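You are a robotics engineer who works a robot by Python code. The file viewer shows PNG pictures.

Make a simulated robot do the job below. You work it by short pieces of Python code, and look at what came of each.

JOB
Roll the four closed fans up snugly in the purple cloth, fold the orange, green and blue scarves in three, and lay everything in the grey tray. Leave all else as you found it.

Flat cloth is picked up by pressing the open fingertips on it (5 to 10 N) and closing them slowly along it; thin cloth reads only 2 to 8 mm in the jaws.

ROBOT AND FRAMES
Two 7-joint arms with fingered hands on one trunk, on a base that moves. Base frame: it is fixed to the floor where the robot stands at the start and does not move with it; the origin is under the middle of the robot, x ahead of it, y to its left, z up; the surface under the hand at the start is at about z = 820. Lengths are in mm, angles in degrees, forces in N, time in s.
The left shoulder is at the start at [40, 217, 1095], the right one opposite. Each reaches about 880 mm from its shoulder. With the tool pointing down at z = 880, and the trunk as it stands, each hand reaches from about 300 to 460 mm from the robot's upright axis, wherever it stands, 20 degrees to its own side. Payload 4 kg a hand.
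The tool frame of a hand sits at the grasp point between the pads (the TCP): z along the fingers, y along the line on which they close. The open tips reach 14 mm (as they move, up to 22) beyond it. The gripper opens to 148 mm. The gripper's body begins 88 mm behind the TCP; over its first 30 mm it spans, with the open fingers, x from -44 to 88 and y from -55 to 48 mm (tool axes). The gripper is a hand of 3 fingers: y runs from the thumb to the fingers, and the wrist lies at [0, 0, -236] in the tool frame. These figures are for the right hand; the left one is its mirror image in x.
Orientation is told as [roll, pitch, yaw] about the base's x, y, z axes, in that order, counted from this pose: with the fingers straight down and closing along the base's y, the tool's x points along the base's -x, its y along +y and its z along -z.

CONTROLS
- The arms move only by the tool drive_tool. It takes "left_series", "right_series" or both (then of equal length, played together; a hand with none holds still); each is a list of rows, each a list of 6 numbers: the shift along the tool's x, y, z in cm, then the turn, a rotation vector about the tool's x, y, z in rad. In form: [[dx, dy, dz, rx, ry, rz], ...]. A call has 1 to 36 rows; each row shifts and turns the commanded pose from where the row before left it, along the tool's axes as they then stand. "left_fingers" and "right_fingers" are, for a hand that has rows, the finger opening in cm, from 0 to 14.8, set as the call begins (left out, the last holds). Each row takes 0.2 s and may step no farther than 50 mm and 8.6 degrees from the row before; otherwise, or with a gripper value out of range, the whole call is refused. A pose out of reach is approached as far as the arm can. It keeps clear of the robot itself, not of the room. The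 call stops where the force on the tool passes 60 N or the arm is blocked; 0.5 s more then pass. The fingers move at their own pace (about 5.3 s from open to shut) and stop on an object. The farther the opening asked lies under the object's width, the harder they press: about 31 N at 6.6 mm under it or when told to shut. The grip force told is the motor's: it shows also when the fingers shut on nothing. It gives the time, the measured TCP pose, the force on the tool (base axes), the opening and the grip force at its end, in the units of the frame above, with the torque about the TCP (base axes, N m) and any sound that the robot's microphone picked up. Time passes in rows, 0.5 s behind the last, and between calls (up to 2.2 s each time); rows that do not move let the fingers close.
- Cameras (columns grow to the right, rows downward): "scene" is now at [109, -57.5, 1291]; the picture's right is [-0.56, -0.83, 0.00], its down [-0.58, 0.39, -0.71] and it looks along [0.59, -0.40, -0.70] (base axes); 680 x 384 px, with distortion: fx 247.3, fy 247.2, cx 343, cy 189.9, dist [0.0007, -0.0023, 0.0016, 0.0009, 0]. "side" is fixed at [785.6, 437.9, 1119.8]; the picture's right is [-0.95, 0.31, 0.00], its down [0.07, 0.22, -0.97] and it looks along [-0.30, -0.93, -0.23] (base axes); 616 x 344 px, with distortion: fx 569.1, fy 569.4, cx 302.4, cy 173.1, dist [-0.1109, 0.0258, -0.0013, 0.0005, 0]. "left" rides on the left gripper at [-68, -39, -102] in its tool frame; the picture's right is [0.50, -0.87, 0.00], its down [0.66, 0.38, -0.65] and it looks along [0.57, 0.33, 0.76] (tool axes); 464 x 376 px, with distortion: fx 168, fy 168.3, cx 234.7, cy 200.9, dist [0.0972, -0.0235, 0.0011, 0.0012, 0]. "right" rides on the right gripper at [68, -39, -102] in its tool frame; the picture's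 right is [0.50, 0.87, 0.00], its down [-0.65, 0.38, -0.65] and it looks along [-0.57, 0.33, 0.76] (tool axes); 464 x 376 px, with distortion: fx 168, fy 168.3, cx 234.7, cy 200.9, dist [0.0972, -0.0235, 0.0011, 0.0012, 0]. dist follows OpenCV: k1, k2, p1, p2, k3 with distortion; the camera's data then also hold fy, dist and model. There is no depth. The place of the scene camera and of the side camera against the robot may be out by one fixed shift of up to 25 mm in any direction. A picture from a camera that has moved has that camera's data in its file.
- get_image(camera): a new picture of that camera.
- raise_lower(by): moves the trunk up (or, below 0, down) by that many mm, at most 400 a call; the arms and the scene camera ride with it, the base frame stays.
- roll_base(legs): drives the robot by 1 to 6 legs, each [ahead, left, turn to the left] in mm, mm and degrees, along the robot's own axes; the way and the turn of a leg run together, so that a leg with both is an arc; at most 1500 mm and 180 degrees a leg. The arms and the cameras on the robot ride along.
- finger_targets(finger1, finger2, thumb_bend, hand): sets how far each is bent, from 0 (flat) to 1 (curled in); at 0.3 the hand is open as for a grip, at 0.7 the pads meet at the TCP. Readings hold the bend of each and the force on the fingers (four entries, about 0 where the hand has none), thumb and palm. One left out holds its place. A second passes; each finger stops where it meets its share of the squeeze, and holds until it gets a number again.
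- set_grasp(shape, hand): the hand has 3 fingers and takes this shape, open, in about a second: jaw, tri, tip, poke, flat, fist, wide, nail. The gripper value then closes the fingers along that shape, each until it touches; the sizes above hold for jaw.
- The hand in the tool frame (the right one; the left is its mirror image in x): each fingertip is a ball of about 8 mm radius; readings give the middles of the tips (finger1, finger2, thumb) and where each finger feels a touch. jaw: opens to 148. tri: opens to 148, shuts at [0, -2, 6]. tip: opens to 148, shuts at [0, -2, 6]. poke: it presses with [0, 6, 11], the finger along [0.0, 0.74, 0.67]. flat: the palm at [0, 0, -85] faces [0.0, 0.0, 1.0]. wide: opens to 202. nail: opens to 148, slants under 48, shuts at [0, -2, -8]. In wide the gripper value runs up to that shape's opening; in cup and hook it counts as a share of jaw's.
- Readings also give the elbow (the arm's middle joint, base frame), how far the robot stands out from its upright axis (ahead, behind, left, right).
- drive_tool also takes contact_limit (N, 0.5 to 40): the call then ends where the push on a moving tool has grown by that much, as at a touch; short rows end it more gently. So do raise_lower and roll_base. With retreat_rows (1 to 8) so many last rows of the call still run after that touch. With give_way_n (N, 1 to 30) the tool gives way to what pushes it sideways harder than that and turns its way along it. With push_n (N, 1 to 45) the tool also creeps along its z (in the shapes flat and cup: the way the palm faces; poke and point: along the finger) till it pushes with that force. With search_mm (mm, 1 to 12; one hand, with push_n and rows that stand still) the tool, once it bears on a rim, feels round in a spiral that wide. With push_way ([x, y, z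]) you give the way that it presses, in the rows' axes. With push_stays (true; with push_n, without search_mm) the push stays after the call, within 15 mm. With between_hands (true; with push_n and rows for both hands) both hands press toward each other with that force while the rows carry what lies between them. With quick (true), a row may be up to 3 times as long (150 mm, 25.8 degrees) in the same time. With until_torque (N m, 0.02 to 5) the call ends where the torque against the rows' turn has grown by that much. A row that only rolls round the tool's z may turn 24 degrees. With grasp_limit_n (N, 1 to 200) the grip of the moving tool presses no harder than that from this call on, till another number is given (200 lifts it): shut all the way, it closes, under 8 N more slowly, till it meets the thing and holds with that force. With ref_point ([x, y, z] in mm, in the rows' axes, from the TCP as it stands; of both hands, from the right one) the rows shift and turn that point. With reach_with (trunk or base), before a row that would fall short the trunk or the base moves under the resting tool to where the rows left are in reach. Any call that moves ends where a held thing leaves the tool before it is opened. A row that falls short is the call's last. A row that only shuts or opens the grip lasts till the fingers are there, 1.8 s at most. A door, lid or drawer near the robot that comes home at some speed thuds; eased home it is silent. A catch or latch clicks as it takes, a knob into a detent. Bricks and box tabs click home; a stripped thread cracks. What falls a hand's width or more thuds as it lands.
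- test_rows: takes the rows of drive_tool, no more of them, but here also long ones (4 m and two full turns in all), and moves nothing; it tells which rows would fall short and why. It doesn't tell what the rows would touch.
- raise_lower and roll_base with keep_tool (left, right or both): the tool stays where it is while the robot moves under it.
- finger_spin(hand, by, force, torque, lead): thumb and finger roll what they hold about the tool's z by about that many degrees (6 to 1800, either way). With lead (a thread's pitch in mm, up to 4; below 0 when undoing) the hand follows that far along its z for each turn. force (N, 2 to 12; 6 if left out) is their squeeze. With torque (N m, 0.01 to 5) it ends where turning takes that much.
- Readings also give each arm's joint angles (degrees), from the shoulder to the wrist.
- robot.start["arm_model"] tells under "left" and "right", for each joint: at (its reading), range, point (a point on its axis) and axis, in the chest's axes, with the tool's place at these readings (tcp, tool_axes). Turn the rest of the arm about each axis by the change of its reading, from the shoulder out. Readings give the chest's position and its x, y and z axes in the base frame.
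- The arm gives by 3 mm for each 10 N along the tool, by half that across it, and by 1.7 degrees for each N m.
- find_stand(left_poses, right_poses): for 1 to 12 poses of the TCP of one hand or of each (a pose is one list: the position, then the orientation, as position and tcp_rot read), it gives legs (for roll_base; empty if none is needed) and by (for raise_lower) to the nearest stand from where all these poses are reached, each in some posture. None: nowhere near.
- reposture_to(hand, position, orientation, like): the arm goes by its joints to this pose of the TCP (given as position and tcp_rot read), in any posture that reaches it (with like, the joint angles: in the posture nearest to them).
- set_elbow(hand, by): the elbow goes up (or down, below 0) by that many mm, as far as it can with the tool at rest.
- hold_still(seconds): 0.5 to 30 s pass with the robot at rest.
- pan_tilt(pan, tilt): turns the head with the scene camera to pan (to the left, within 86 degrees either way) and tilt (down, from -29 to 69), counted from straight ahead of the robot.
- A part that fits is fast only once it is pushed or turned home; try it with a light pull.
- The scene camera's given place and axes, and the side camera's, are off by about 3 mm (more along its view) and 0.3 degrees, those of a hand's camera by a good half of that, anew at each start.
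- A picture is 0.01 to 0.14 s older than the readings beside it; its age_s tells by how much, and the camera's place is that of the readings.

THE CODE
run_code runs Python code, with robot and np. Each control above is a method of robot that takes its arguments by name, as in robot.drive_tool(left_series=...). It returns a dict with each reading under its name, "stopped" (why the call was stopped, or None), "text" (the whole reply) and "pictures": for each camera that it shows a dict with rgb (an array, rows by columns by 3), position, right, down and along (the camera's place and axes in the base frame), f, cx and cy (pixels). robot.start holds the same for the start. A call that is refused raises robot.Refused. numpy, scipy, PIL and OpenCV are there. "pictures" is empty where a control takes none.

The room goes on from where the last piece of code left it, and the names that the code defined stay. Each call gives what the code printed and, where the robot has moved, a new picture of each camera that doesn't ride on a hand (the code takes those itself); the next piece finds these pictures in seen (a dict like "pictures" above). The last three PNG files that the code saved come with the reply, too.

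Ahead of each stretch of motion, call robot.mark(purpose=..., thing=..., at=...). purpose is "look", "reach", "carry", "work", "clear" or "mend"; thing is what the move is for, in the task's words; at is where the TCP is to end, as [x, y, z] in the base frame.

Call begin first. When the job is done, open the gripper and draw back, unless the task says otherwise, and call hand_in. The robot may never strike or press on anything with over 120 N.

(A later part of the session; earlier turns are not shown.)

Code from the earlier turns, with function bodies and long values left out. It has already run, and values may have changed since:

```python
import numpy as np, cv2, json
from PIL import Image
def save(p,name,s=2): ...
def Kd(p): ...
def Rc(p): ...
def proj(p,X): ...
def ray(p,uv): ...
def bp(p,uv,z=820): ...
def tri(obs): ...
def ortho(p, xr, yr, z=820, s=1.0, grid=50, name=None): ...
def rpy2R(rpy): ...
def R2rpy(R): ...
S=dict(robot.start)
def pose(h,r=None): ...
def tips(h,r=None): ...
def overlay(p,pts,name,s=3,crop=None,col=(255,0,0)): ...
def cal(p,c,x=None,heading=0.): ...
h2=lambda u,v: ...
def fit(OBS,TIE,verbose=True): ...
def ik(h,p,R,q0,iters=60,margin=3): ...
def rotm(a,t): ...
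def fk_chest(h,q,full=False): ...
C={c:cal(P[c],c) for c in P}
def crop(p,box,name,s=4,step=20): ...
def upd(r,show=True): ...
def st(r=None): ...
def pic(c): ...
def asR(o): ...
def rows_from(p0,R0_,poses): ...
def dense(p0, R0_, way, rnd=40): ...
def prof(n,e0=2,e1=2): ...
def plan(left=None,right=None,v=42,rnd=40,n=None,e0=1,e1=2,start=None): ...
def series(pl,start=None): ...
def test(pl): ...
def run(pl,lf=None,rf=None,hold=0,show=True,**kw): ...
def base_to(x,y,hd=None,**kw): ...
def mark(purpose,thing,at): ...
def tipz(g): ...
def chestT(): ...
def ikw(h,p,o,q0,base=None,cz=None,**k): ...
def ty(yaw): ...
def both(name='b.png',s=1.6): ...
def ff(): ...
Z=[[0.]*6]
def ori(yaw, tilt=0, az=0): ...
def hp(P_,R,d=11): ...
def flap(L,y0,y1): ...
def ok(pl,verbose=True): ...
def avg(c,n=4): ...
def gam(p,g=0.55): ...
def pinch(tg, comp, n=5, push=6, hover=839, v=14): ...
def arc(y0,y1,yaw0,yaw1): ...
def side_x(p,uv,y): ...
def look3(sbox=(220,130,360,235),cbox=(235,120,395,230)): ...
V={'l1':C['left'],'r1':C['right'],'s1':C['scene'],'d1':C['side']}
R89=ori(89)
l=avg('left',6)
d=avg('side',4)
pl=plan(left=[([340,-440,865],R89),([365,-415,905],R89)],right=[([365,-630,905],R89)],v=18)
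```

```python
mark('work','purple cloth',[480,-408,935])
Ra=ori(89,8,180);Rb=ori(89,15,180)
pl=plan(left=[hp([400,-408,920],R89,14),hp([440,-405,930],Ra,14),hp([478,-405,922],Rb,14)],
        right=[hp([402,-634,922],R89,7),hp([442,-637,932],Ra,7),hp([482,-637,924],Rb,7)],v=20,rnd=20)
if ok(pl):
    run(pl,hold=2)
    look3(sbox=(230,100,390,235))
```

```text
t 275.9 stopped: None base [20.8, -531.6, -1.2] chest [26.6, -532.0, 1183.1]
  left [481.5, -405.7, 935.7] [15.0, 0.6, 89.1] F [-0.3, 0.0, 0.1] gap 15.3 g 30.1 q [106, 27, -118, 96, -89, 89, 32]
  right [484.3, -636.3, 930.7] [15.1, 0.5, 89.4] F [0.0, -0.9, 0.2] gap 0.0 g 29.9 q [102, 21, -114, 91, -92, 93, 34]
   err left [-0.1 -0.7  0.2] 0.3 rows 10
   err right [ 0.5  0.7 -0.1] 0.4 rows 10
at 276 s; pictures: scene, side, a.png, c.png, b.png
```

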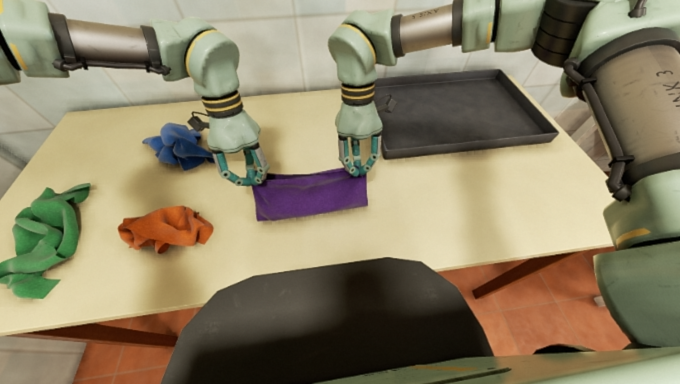

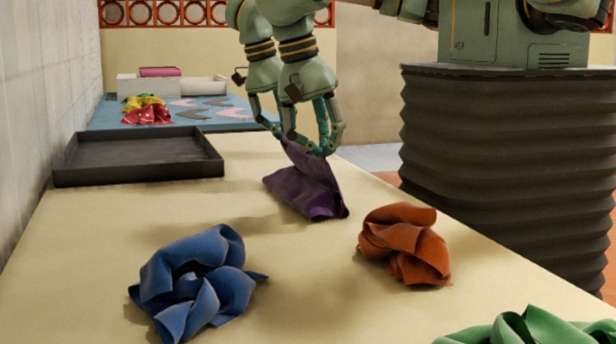

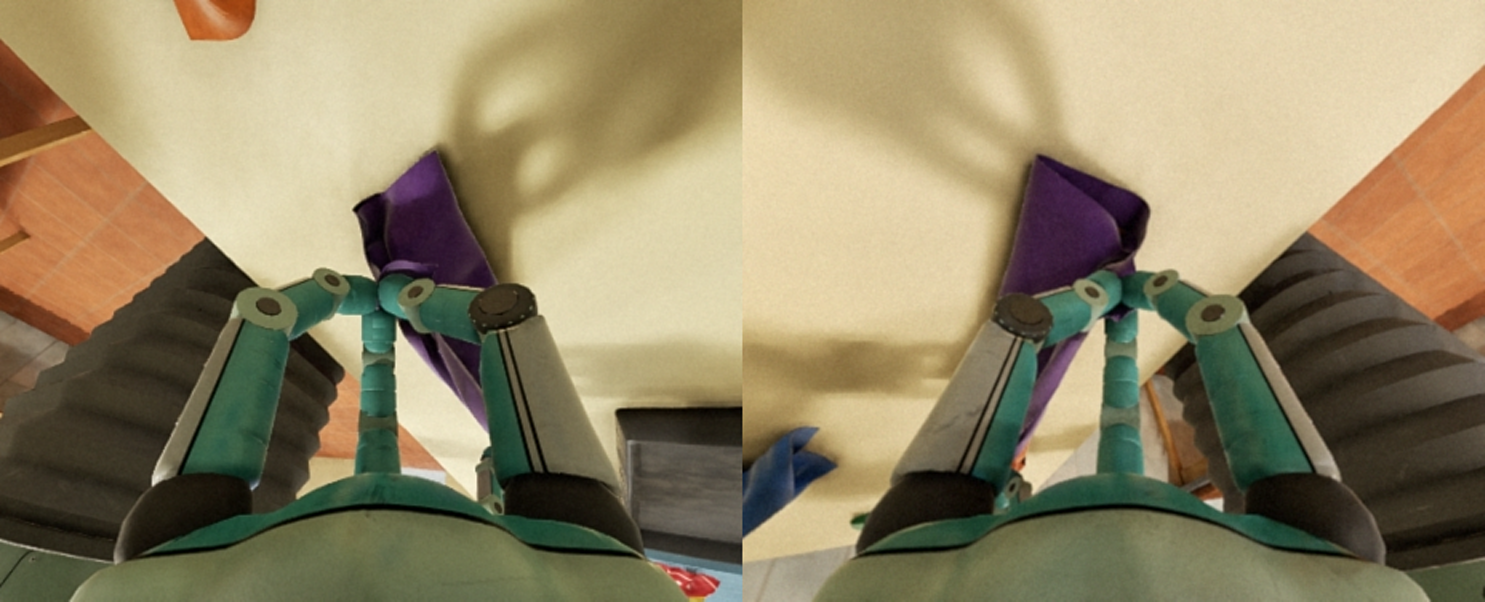

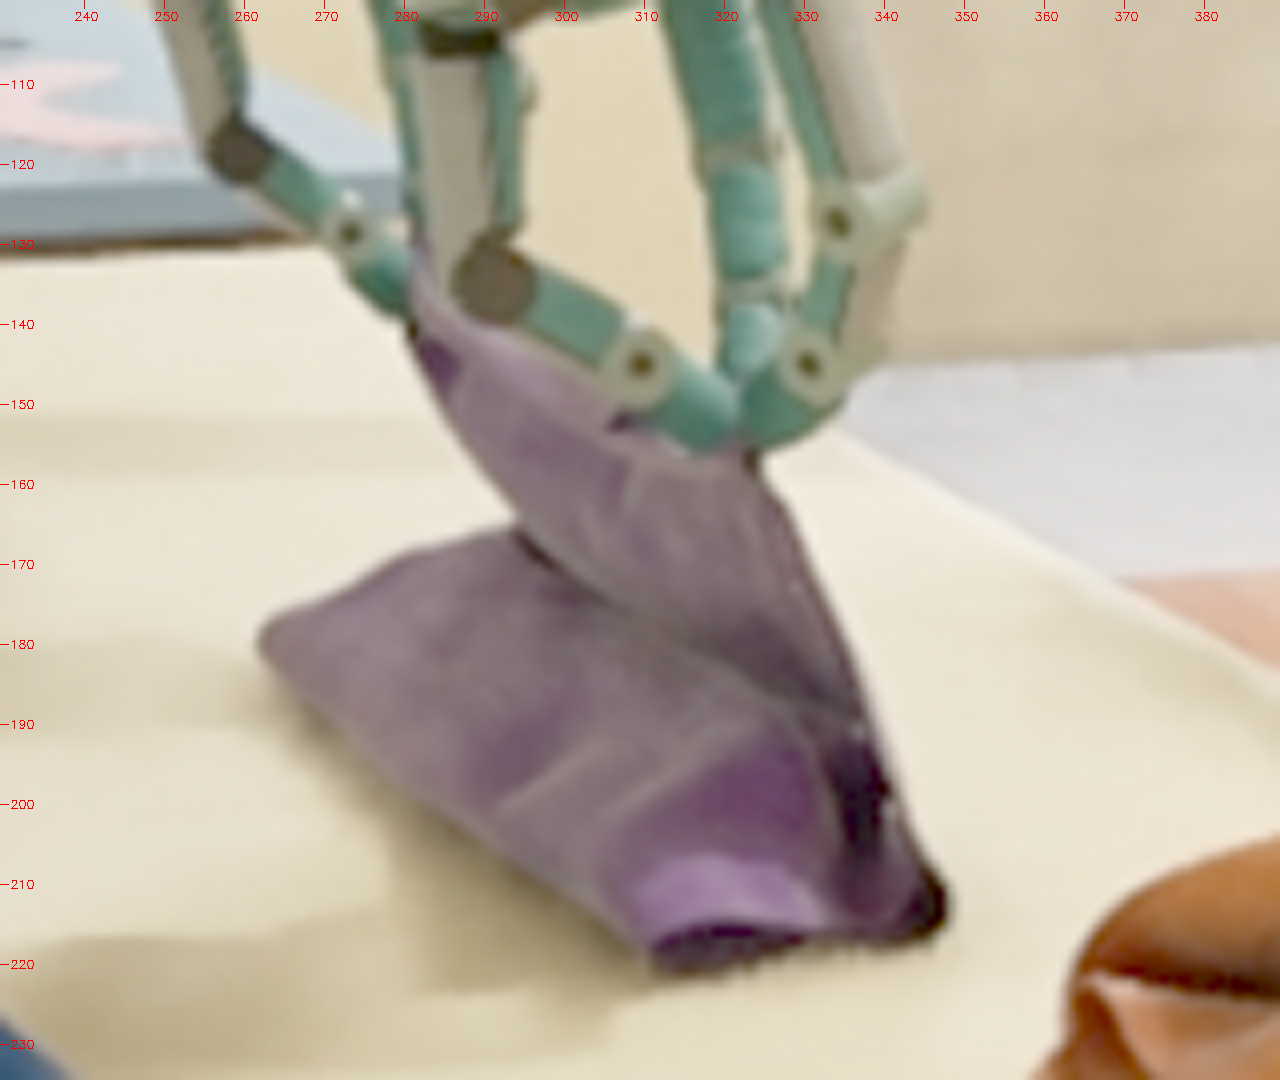

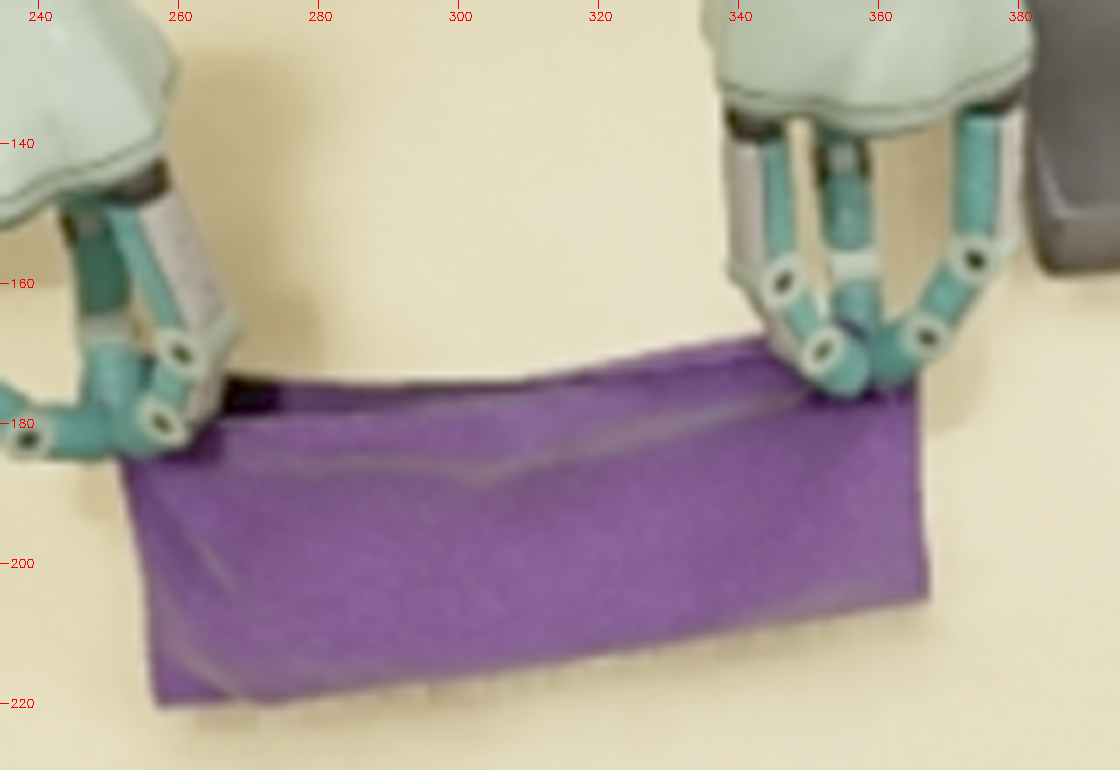

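```python
d=C['side']
print(side_x(d,[(348,212),(344,217),(311,221),(305,208),(328,190),(322,156)],-392))
print(side_x(d,[(262,180),(280,169),(294,165),(281,140)],-650))
l=avg('left',4); r=avg('right',4); s=avg('scene',3)
a=ortho(gam(l,0.45),(400,580),(-530,-350),z=828,s=4,grid=20)
b=ortho(gam(r,0.45),(400,580),(-690,-510),z=828,s=4,grid=20)
Image.fromarray(np.hstack([a,b])).save('a.png')
ortho(gam(s,0.55),(400,620),(-720,-330),z=828,s=3,grid=20,name='b.png');
```

```text
[[ 441.1 -392.   829.5]
 [ 448.  -392.   821.6]
 [ 505.3 -392.   820.3]
 [ 515.6 -392.   843.1]
 [ 476.8 -392.   869.7]
 [ 487.7 -392.   926.1]]
[[ 522.  -650.   828.5]
 [ 484.1 -650.   848.7]
 [ 454.3 -650.   855.1]
 [ 481.6 -650.   908.2]]
at 276 s; pictures: a.png, b.png
```

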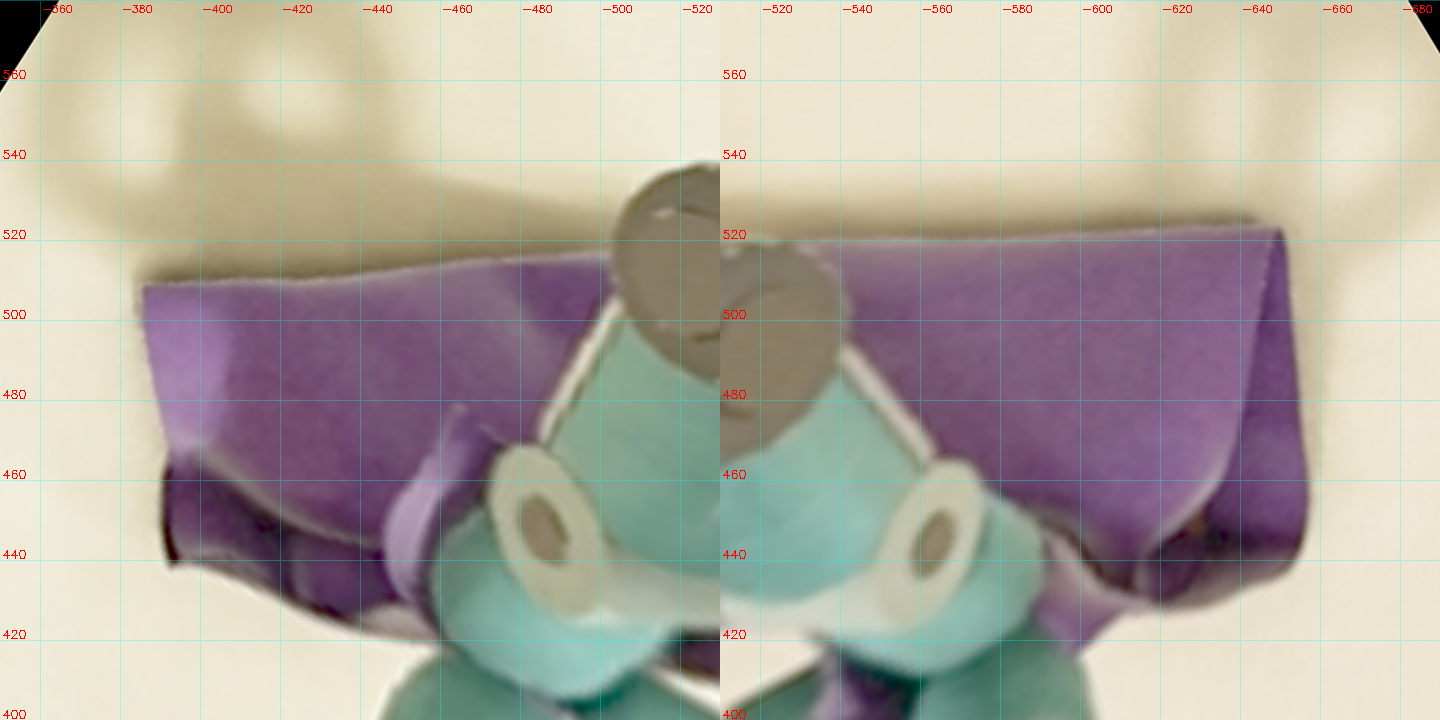

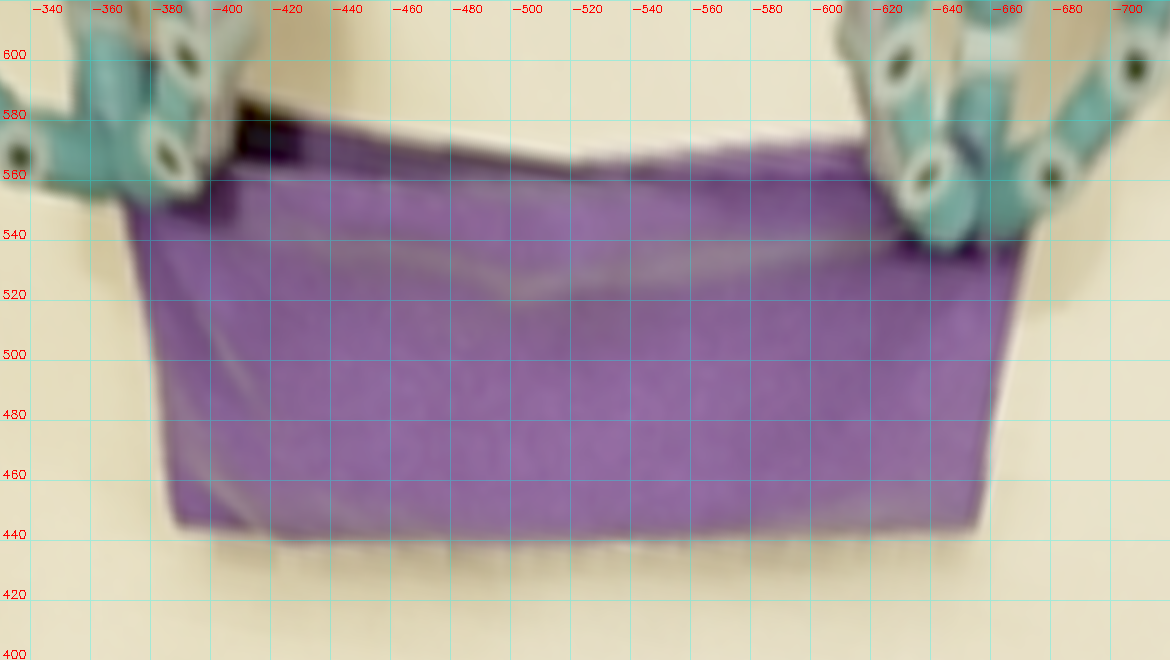

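```python
mark('work','purple cloth',[526,-405,855])
Rc=ori(89,15,180)
pl=plan(left=[hp([506,-404,901],Rc,14),hp([521,-404,872],Rc,14),hp([524,-404,846],Rc,14)],
        right=[hp([510,-638,904],Rc,7),hp([526,-638,874],Rc,7),hp([529,-638,846],Rc,7)],v=16,rnd=15)
if ok(pl):
    run(pl,hold=2)
    look3(sbox=(220,120,380,240))
```

```text
t 278.0 stopped: None base [20.8, -531.6, -1.2] chest [26.6, -532.1, 1183.1]
  left [528.2, -403.2, 858.9] [15.0, 0.1, 88.6] F [-0.1, 0.2, 0.7] gap 15.3 g 30.0 q [97, 21, -121, 80, -91, 86, 24]
  right [531.0, -637.8, 852.3] [15.1, 0.0, 88.8] F [0.1, -0.6, 0.7] gap 0.0 g 30.3 q [93, 16, -116, 74, -94, 90, 25]
   err left [ 0.6  0.8 -0.6] 0.5 rows 10
   err right [ 0.2  0.2 -0.5] 0.4 rows 10
Traceback (most recent call last):
  File "code62", line 6, in look3
    both('a.png')
    ~~~~^^^^^^^^^
  File "code27", line 3, in both
    pic('left');pic('right')
    ~~~^^^^^^^^
  File "code7", line 18, in pic
    q=cal(p,c); C[c]=q; return q
  File "code4", line 6, in cal
    q=dict(p); M=Rc(p)
                 ~~^^^
TypeError: 'numpy.ndarray' object is not callable
at 278 s; pictures: scene, side
```

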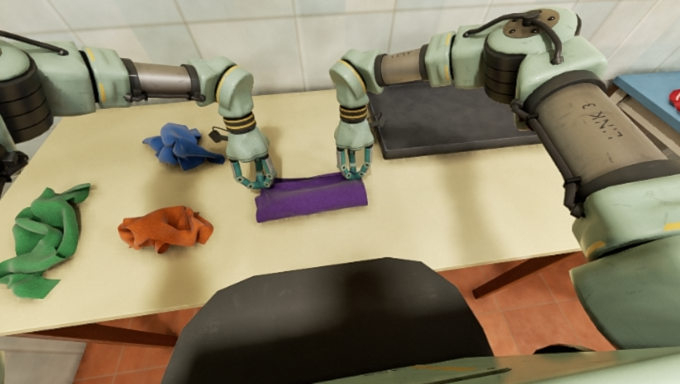

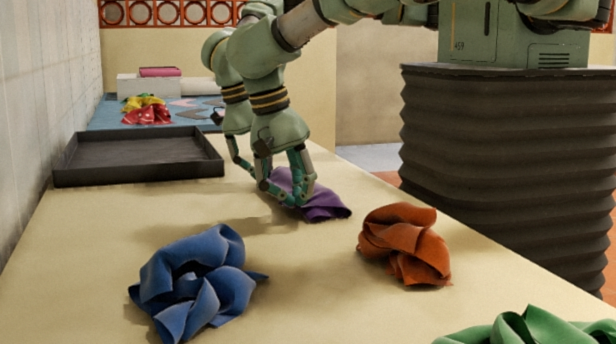

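```python
R15=Rc
import linecache
L=linecache.getlines('code2'); i=[k for k,x in enumerate(L) if x.startswith('def Rc')][0]; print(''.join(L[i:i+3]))
def Rc(p): return np.array([p['right'],p['down'],p['along']])
look3(sbox=(220,120,380,240))
```

```text
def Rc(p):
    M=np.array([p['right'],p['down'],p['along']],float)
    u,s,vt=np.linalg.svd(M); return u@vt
at 278 s; pictures: a.png, c.png, b.png
```

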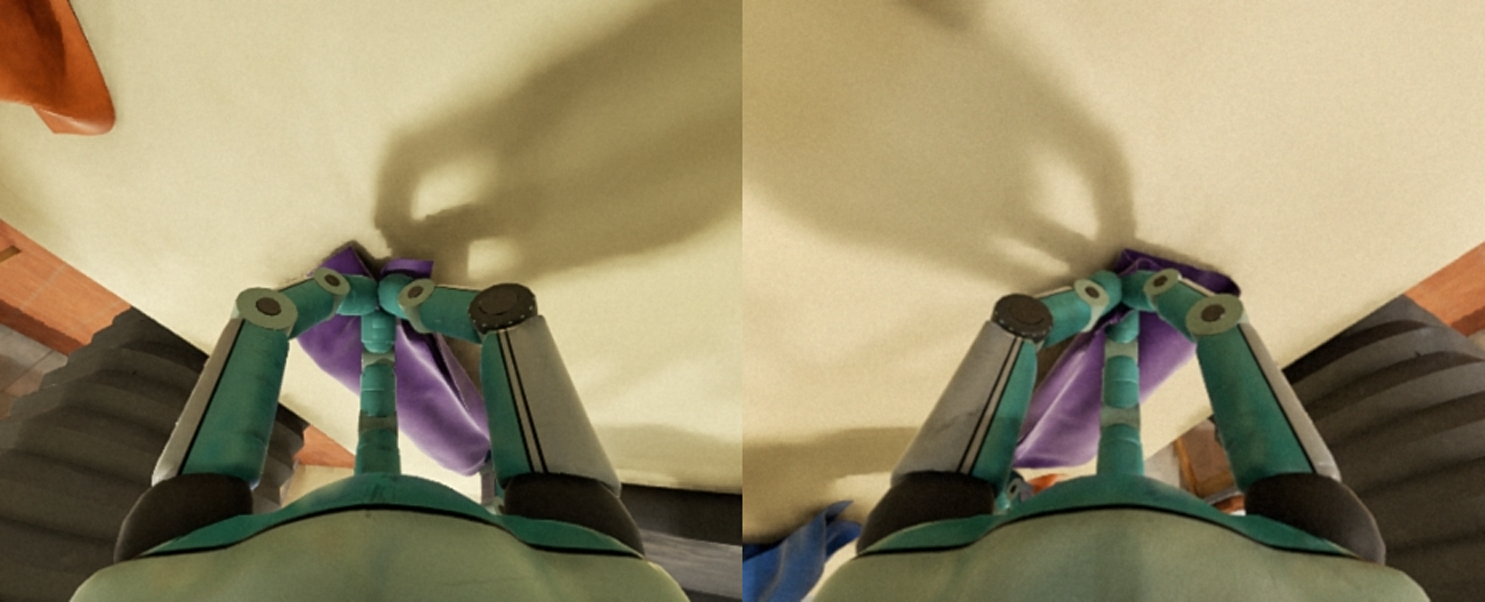

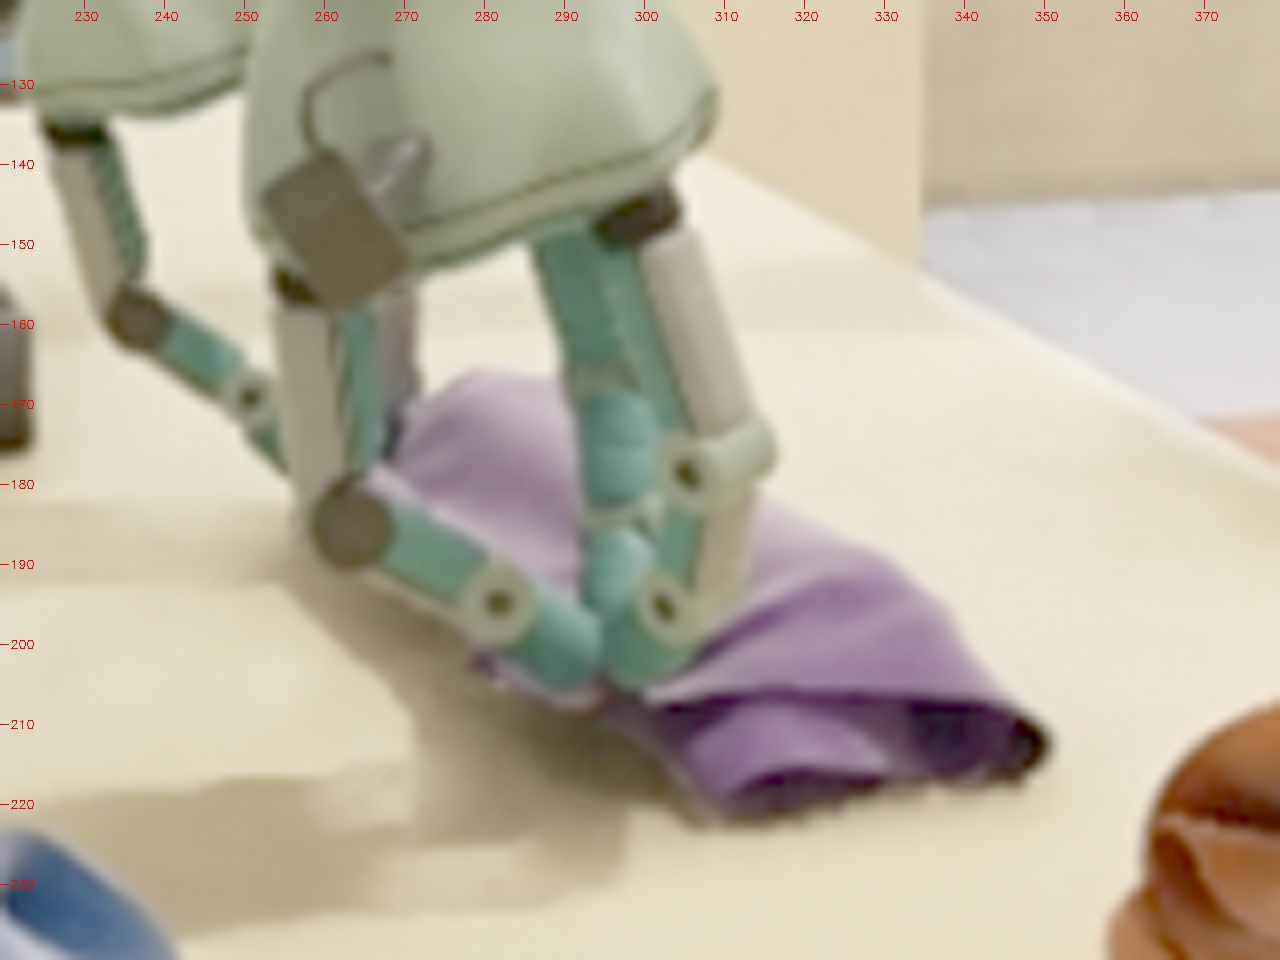

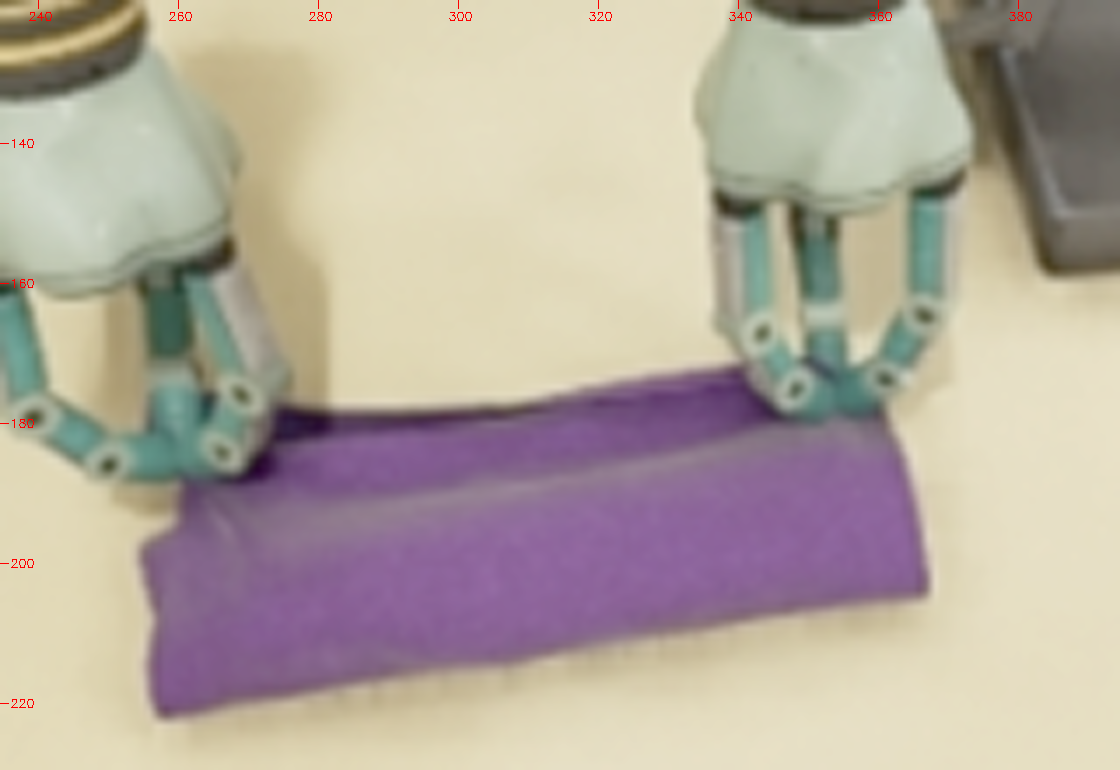

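```python
def Rc(p):
    M=np.array([p['right'],p['down'],p['along']],float)
    u,s,vt=np.linalg.svd(M); return u@vt
pl=plan(left=[hp([523,-404,831],R15,14)],right=[hp([527,-638,835],R15,7)],v=7)
run(pl)
mark('clear','purple cloth',[545,-400,900])
upd(robot.drive_tool(left_series=Z*4,right_series=Z*4,left_fingers=3.4,right_fingers=2.6))
pl=plan(left=[([540,-400,890],R15),([470,-330,980],R89)],right=[([545,-640,890],R15),([500,-590,940],R89),([468,-518,925],R89)],v=36,rnd=30)
if ok(pl):
    run(pl)
    look3(sbox=(230,130,390,240))
```

```text
t 279.3 stopped: None base [20.8, -531.6, -1.2] chest [26.5, -532.0, 1183.1]
  left [526.5, -404.4, 845.2] [15.0, 0.2, 89.1] F [-0.3, 0.2, 0.8] gap 15.3 g 29.7 q [95, 21, -121, 80, -91, 85, 25]
  right [529.0, -637.9, 842.0] [14.9, 0.5, 89.1] F [0.6, -0.6, 1.4] gap 0.0 g 30.1 q [92, 16, -117, 74, -94, 89, 26]
   err left [-0.1 -0.4  0.7] 0.1 rows 3
   err right [0.2 0.1 0.2] 0.3 rows 3
t 281.0 stopped: None base [20.8, -531.6, -1.2] chest [26.7, -532.1, 1183.1]
  left [526.6, -404.4, 845.2] [15.0, 0.2, 89.1] F [-0.2, 0.3, 0.6] gap 34.4 g 0.0 q [95, 21, -121, 80, -91, 85, 25]
  right [529.1, -638.1, 841.6] [15.0, 0.4, 89.1] F [0.9, -1.4, 0.5] gap 25.2 g 0.1 q [92, 16, -117, 74, -94, 89, 26]
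t 284.4 stopped: None base [20.8, -531.6, -1.2] chest [25.8, -531.0, 1183.5]
  left [469.3, -329.9, 979.6] [0.2, 0.1, 89.1] F [0.0, 0.3, 0.0] gap 34.4 g 0.1 q [118, 41, -122, 115, -100, 83, 42]
  right [466.9, -518.6, 925.6] [-0.3, 0.0, 89.1] F [1.1, -0.1, 0.1] gap 25.7 g 0.0 q [103, 8, -110, 100, -104, 83, 64]
   err left [-0.7  0.1 -0.4] 0.2 rows 8
   err right [-1.1 -0.6  0.6] 0.3 rows 8
at 284 s; pictures: scene, side, a.png, c.png, b.png
```

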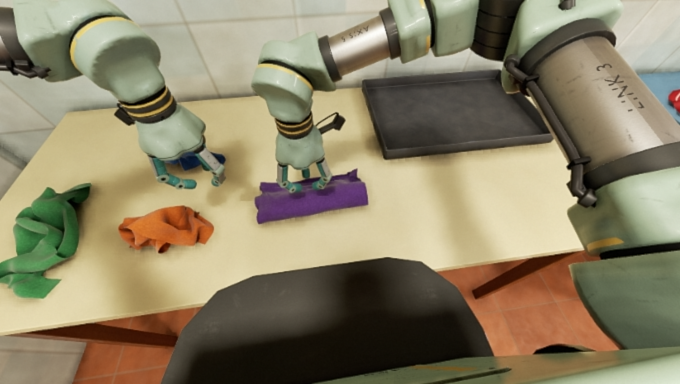

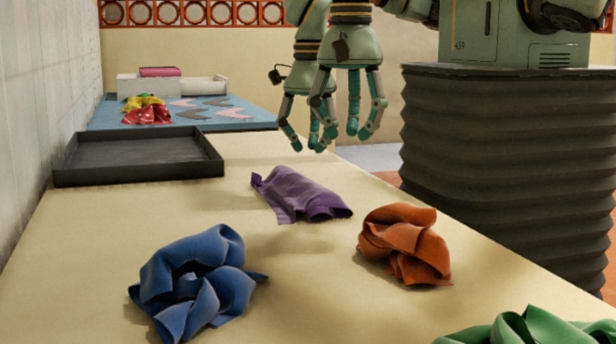

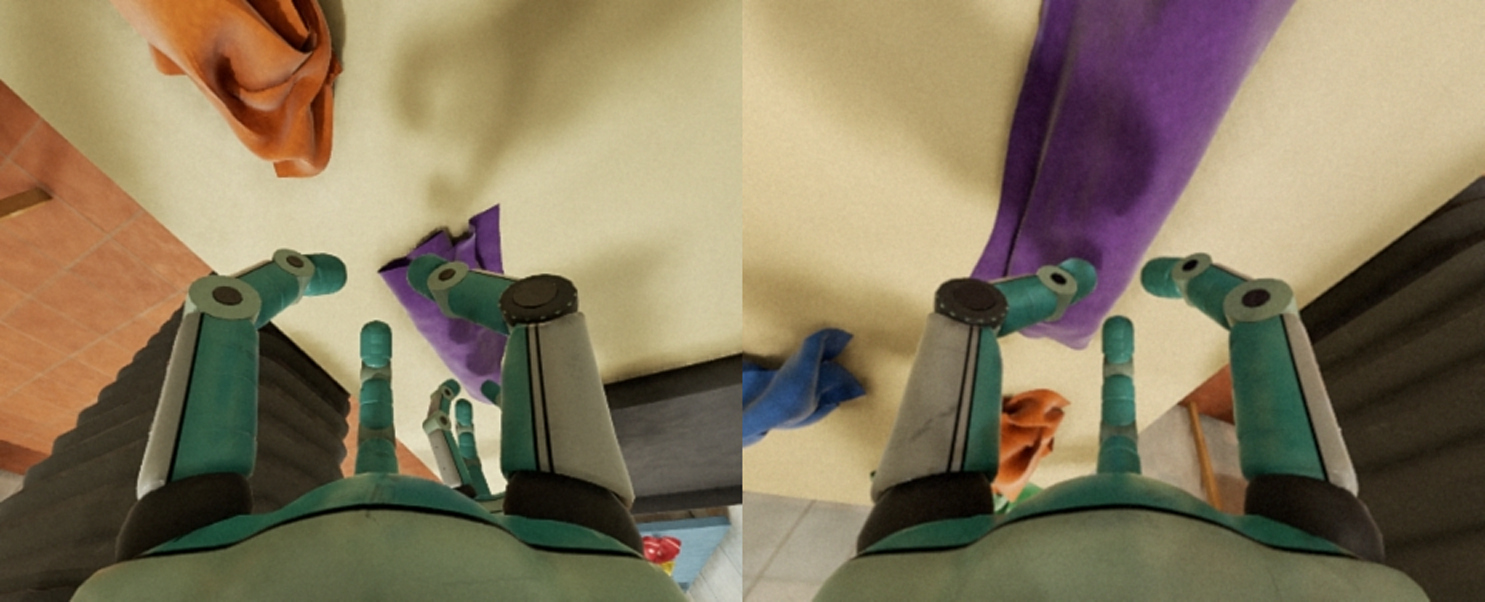

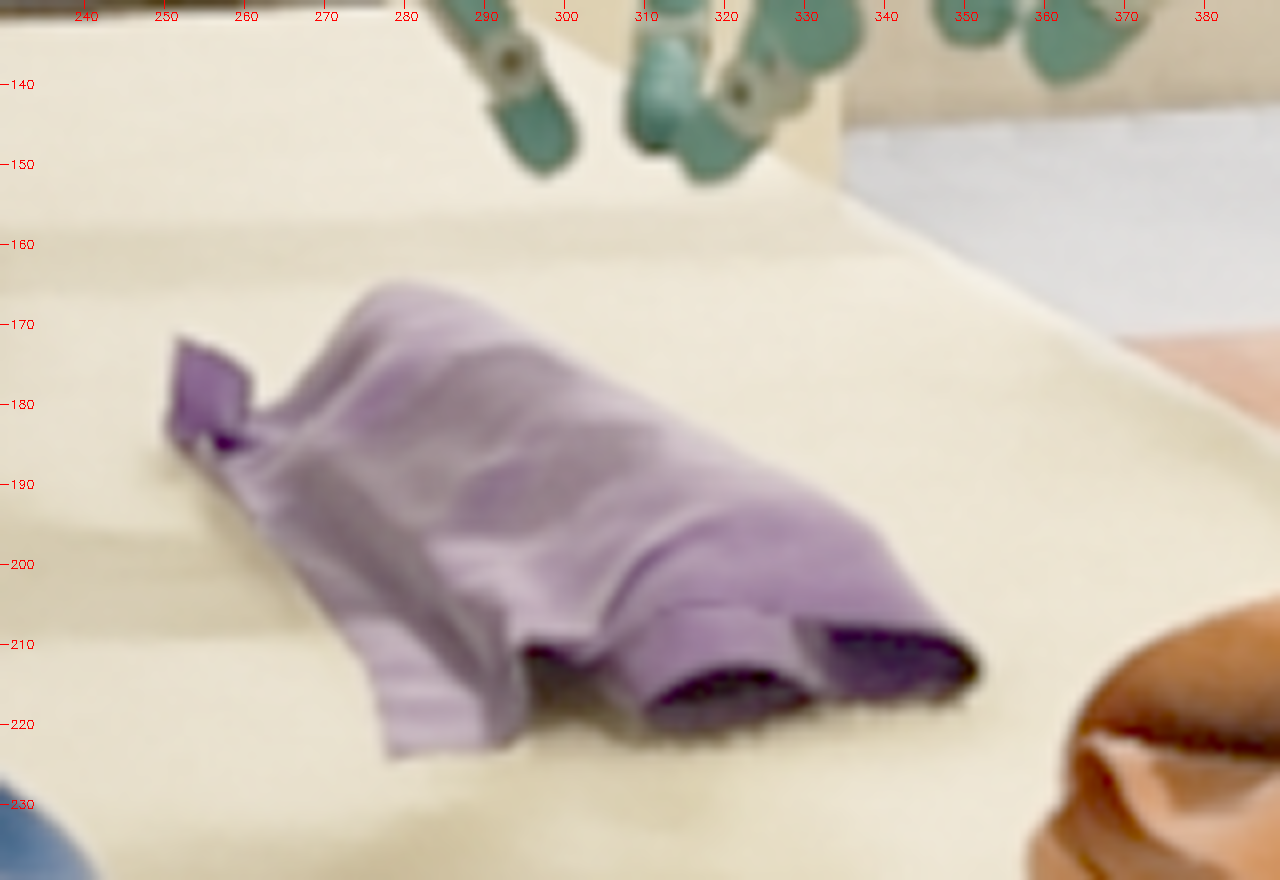

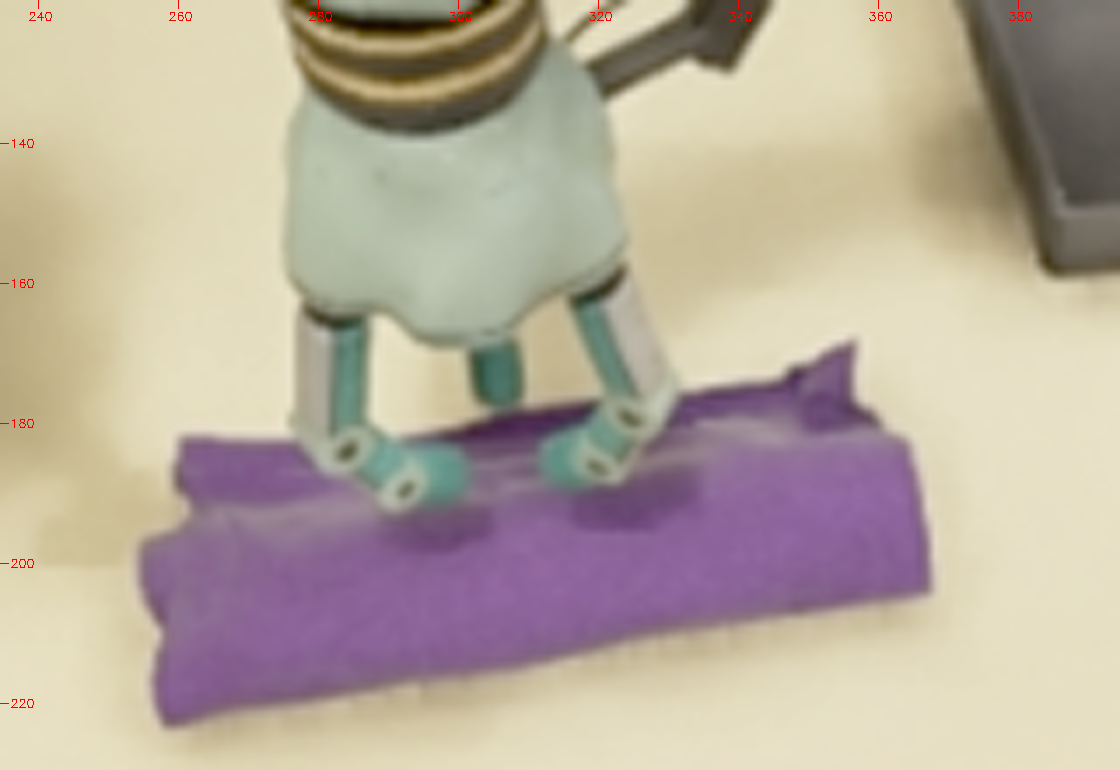

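```python
r=avg('right',4); s=C['scene']; l=avg('left',3)
a=ortho(gam(r,0.5),(400,600),(-690,-360),z=828,s=3.5,grid=20)
b=ortho(gam(s,0.55),(400,600),(-690,-360),z=828,s=3.5,grid=20)
Image.fromarray(a).save('a.png');Image.fromarray(b).save('b.png')
d=C['side']
print(side_x(d,[(352,213),(330,207),(311,220),(305,207),(322,192),(338,195),(278,223),(295,210)],-400))
print(side_x(d,[(279,165),(263,181),(251,184)],-635))
print({k:S[k] for k in S if 'stand' in k or 'out' in k or 'extent' in k}); print(list(S.keys()))
```

```text
[[ 430.5 -400.   824.4]
 [ 469.8 -400.   838.4]
 [ 502.5 -400.   819.3]
 [ 512.9 -400.   842.3]
 [ 484.1 -400.   864.9]
 [ 456.2 -400.   857.6]
 [ 558.2 -400.   819.6]
 [ 529.8 -400.   838.8]]
[[ 490.3 -635.   860.6]
 [ 523.7 -635.   830.1]
 [ 548.2 -635.   825.8]]
{'stands out': [510.0, 280.0, 520.0, 300.0], "left joints allow a turn about the tool's z of": [210.0, -130.0], "right joints allow a turn about the tool's z of": [140.0, -230.0], 'left hand out of reach, approached as far as the arm can': 'row 15 (row 15: joint 5 at its end (1 is at the shoulder); short by 9.0 mm and 3.0 degrees)', 'right hand out of reach, approached as far as the arm can': 'row 15 (row 15: joint 5 at its end (1 is at the shoulder); short by 7.0 mm and 2.0 degrees)'}
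['stopped', 'text', 'clock', 'left_position', 'left_tcp_rot', 'left_ft_force', 'left_wrist_torque', 'left_finger_gap', 'left_gripper_force', 'left_shape', 'left_bend', 'left_finger forces', 'left_fingertips', 'left_joint angles', 'left_elbow', 'right_position', 'right_tcp_rot', 'right_ft_force', 'right_wrist_torque', 'right_finger_gap', 'right_gripper_force', 'right_shape', 'right_bend', 'right_finger forces', 'right_fingertips', 'right_joint angles', 'right_elbow', 'trunk travel left (down, up)', 'robot x, y, heading', 'stands out', 'chest position', 'chest axes', 'head pan, tilt', 'pictures', 'arm_model', "left joints allow a turn about the tool's z of", "right joints allow a turn about the tool's z of", 'right_touch', 'stopped in row 8 (right hand)', 'left_mean force', 'right_mean force', 'stopped in row 5 (right hand)', 'stopped in row 4 (right hand)', 'stopped in row 7 (right hand)', 'left hand out of reach, approached as far as the arm can', 'right hand out of reach, approached as far as the arm can', 'left_touch']
at 284 s; pictures: a.png, b.png
```

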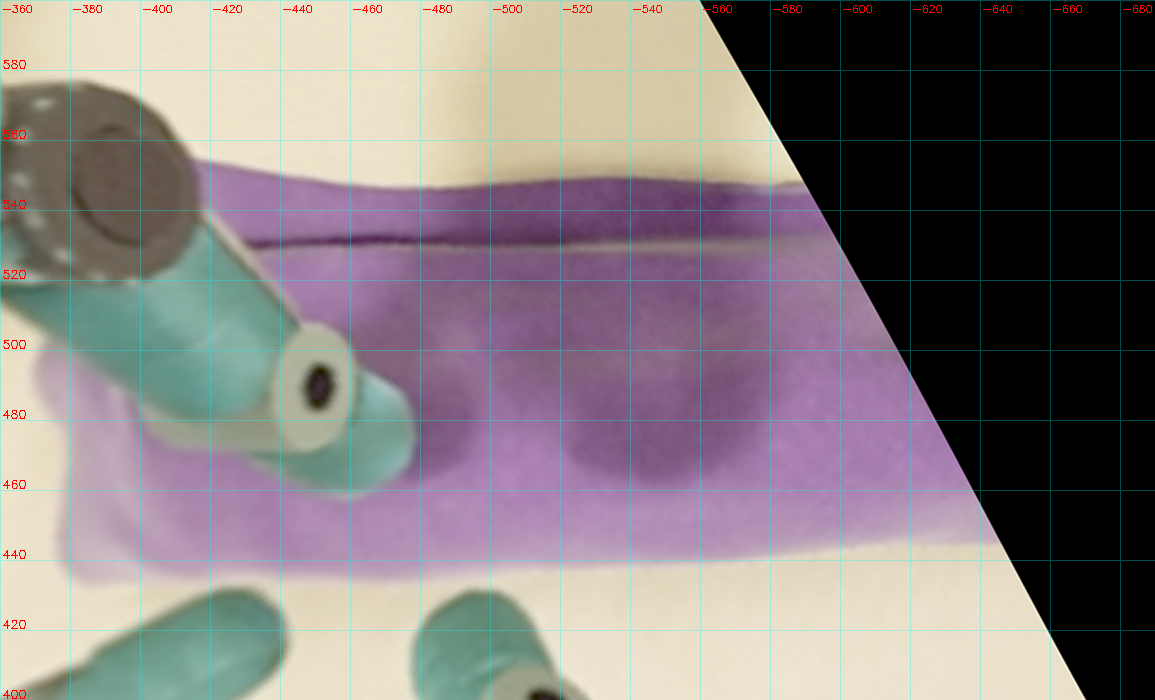

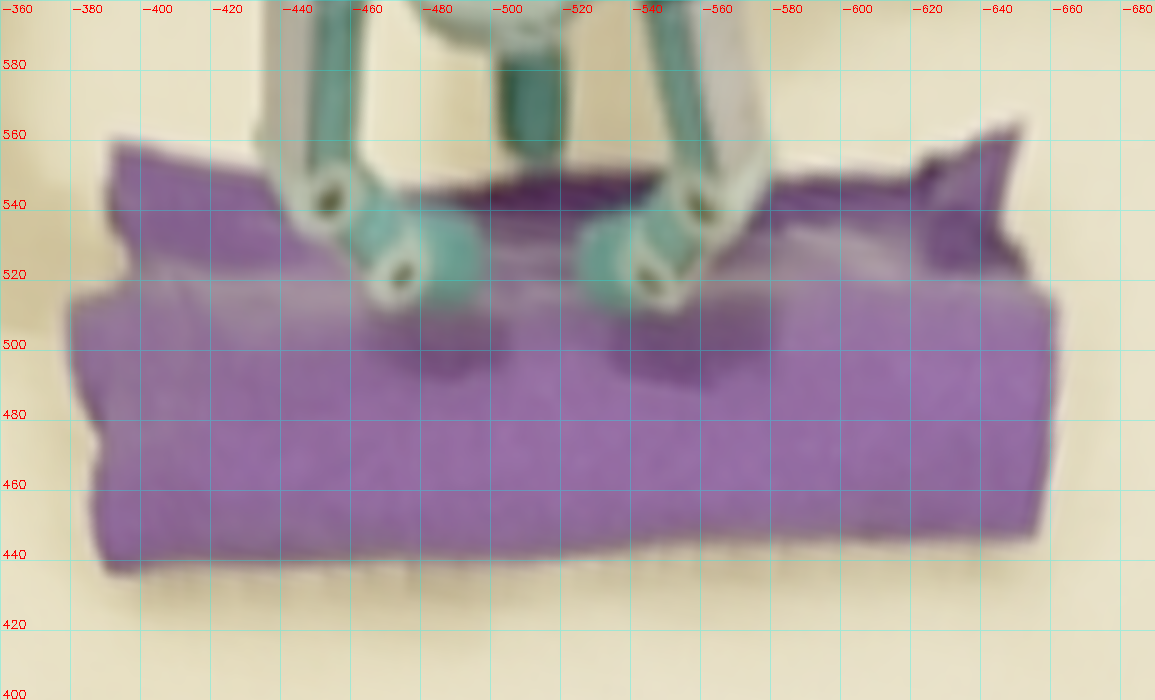

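```python
R90=ori(91)
mark('reach','roll of fans in the purple cloth',[470,-517,837])
pl=plan(right=[([462,-517,895],R90)],n=14)
run(pl,rf=120)
pl=plan(right=[([462,-517,837.5],R90)],v=14)
run(pl)
look3(sbox=(230,130,390,240))
print(tips('right'))
```

```text
t 287.5 stopped: None base [20.8, -531.6, -1.2] chest [25.9, -530.9, 1183.5]
  left [469.5, -329.8, 980.1] [0.2, 0.1, 89.1] F [0.2, 0.4, -0.3] gap 34.4 g 0.1 q [118, 41, -122, 115, -100, 83, 42]
  right [461.7, -516.8, 895.0] [0.0, 0.2, 91.0] F [0.7, -0.1, 0.5] gap 118.3 g 0.2 q [100, 7, -112, 100, -107, 80, 64]
   err right [-0.3  0.2  0. ] 0.2 rows 14
t 289.2 stopped: None base [20.8, -531.6, -1.2] chest [25.9, -530.9, 1183.5]
  left [469.5, -329.7, 980.1] [0.2, 0.1, 89.1] F [0.1, 0.0, -0.2] gap 34.4 g 0.1 q [118, 41, -122, 115, -100, 83, 42]
  right [461.9, -517.1, 837.1] [0.1, -0.2, 91.0] F [0.6, -0.1, 0.4] gap 118.3 g 0.0 q [93, 6, -115, 97, -111, 76, 66]
   err right [-0.1 -0.1 -0.4] 0.2 rows 6
[[ 428.93563854 -577.26546547  831.5513391 ]
 [ 426.38675472 -459.98931494  830.96167279]
 [ 528.67418742 -515.61410161  831.28450338]]
at 289 s; pictures: scene, side, a.png, c.png, b.png
```

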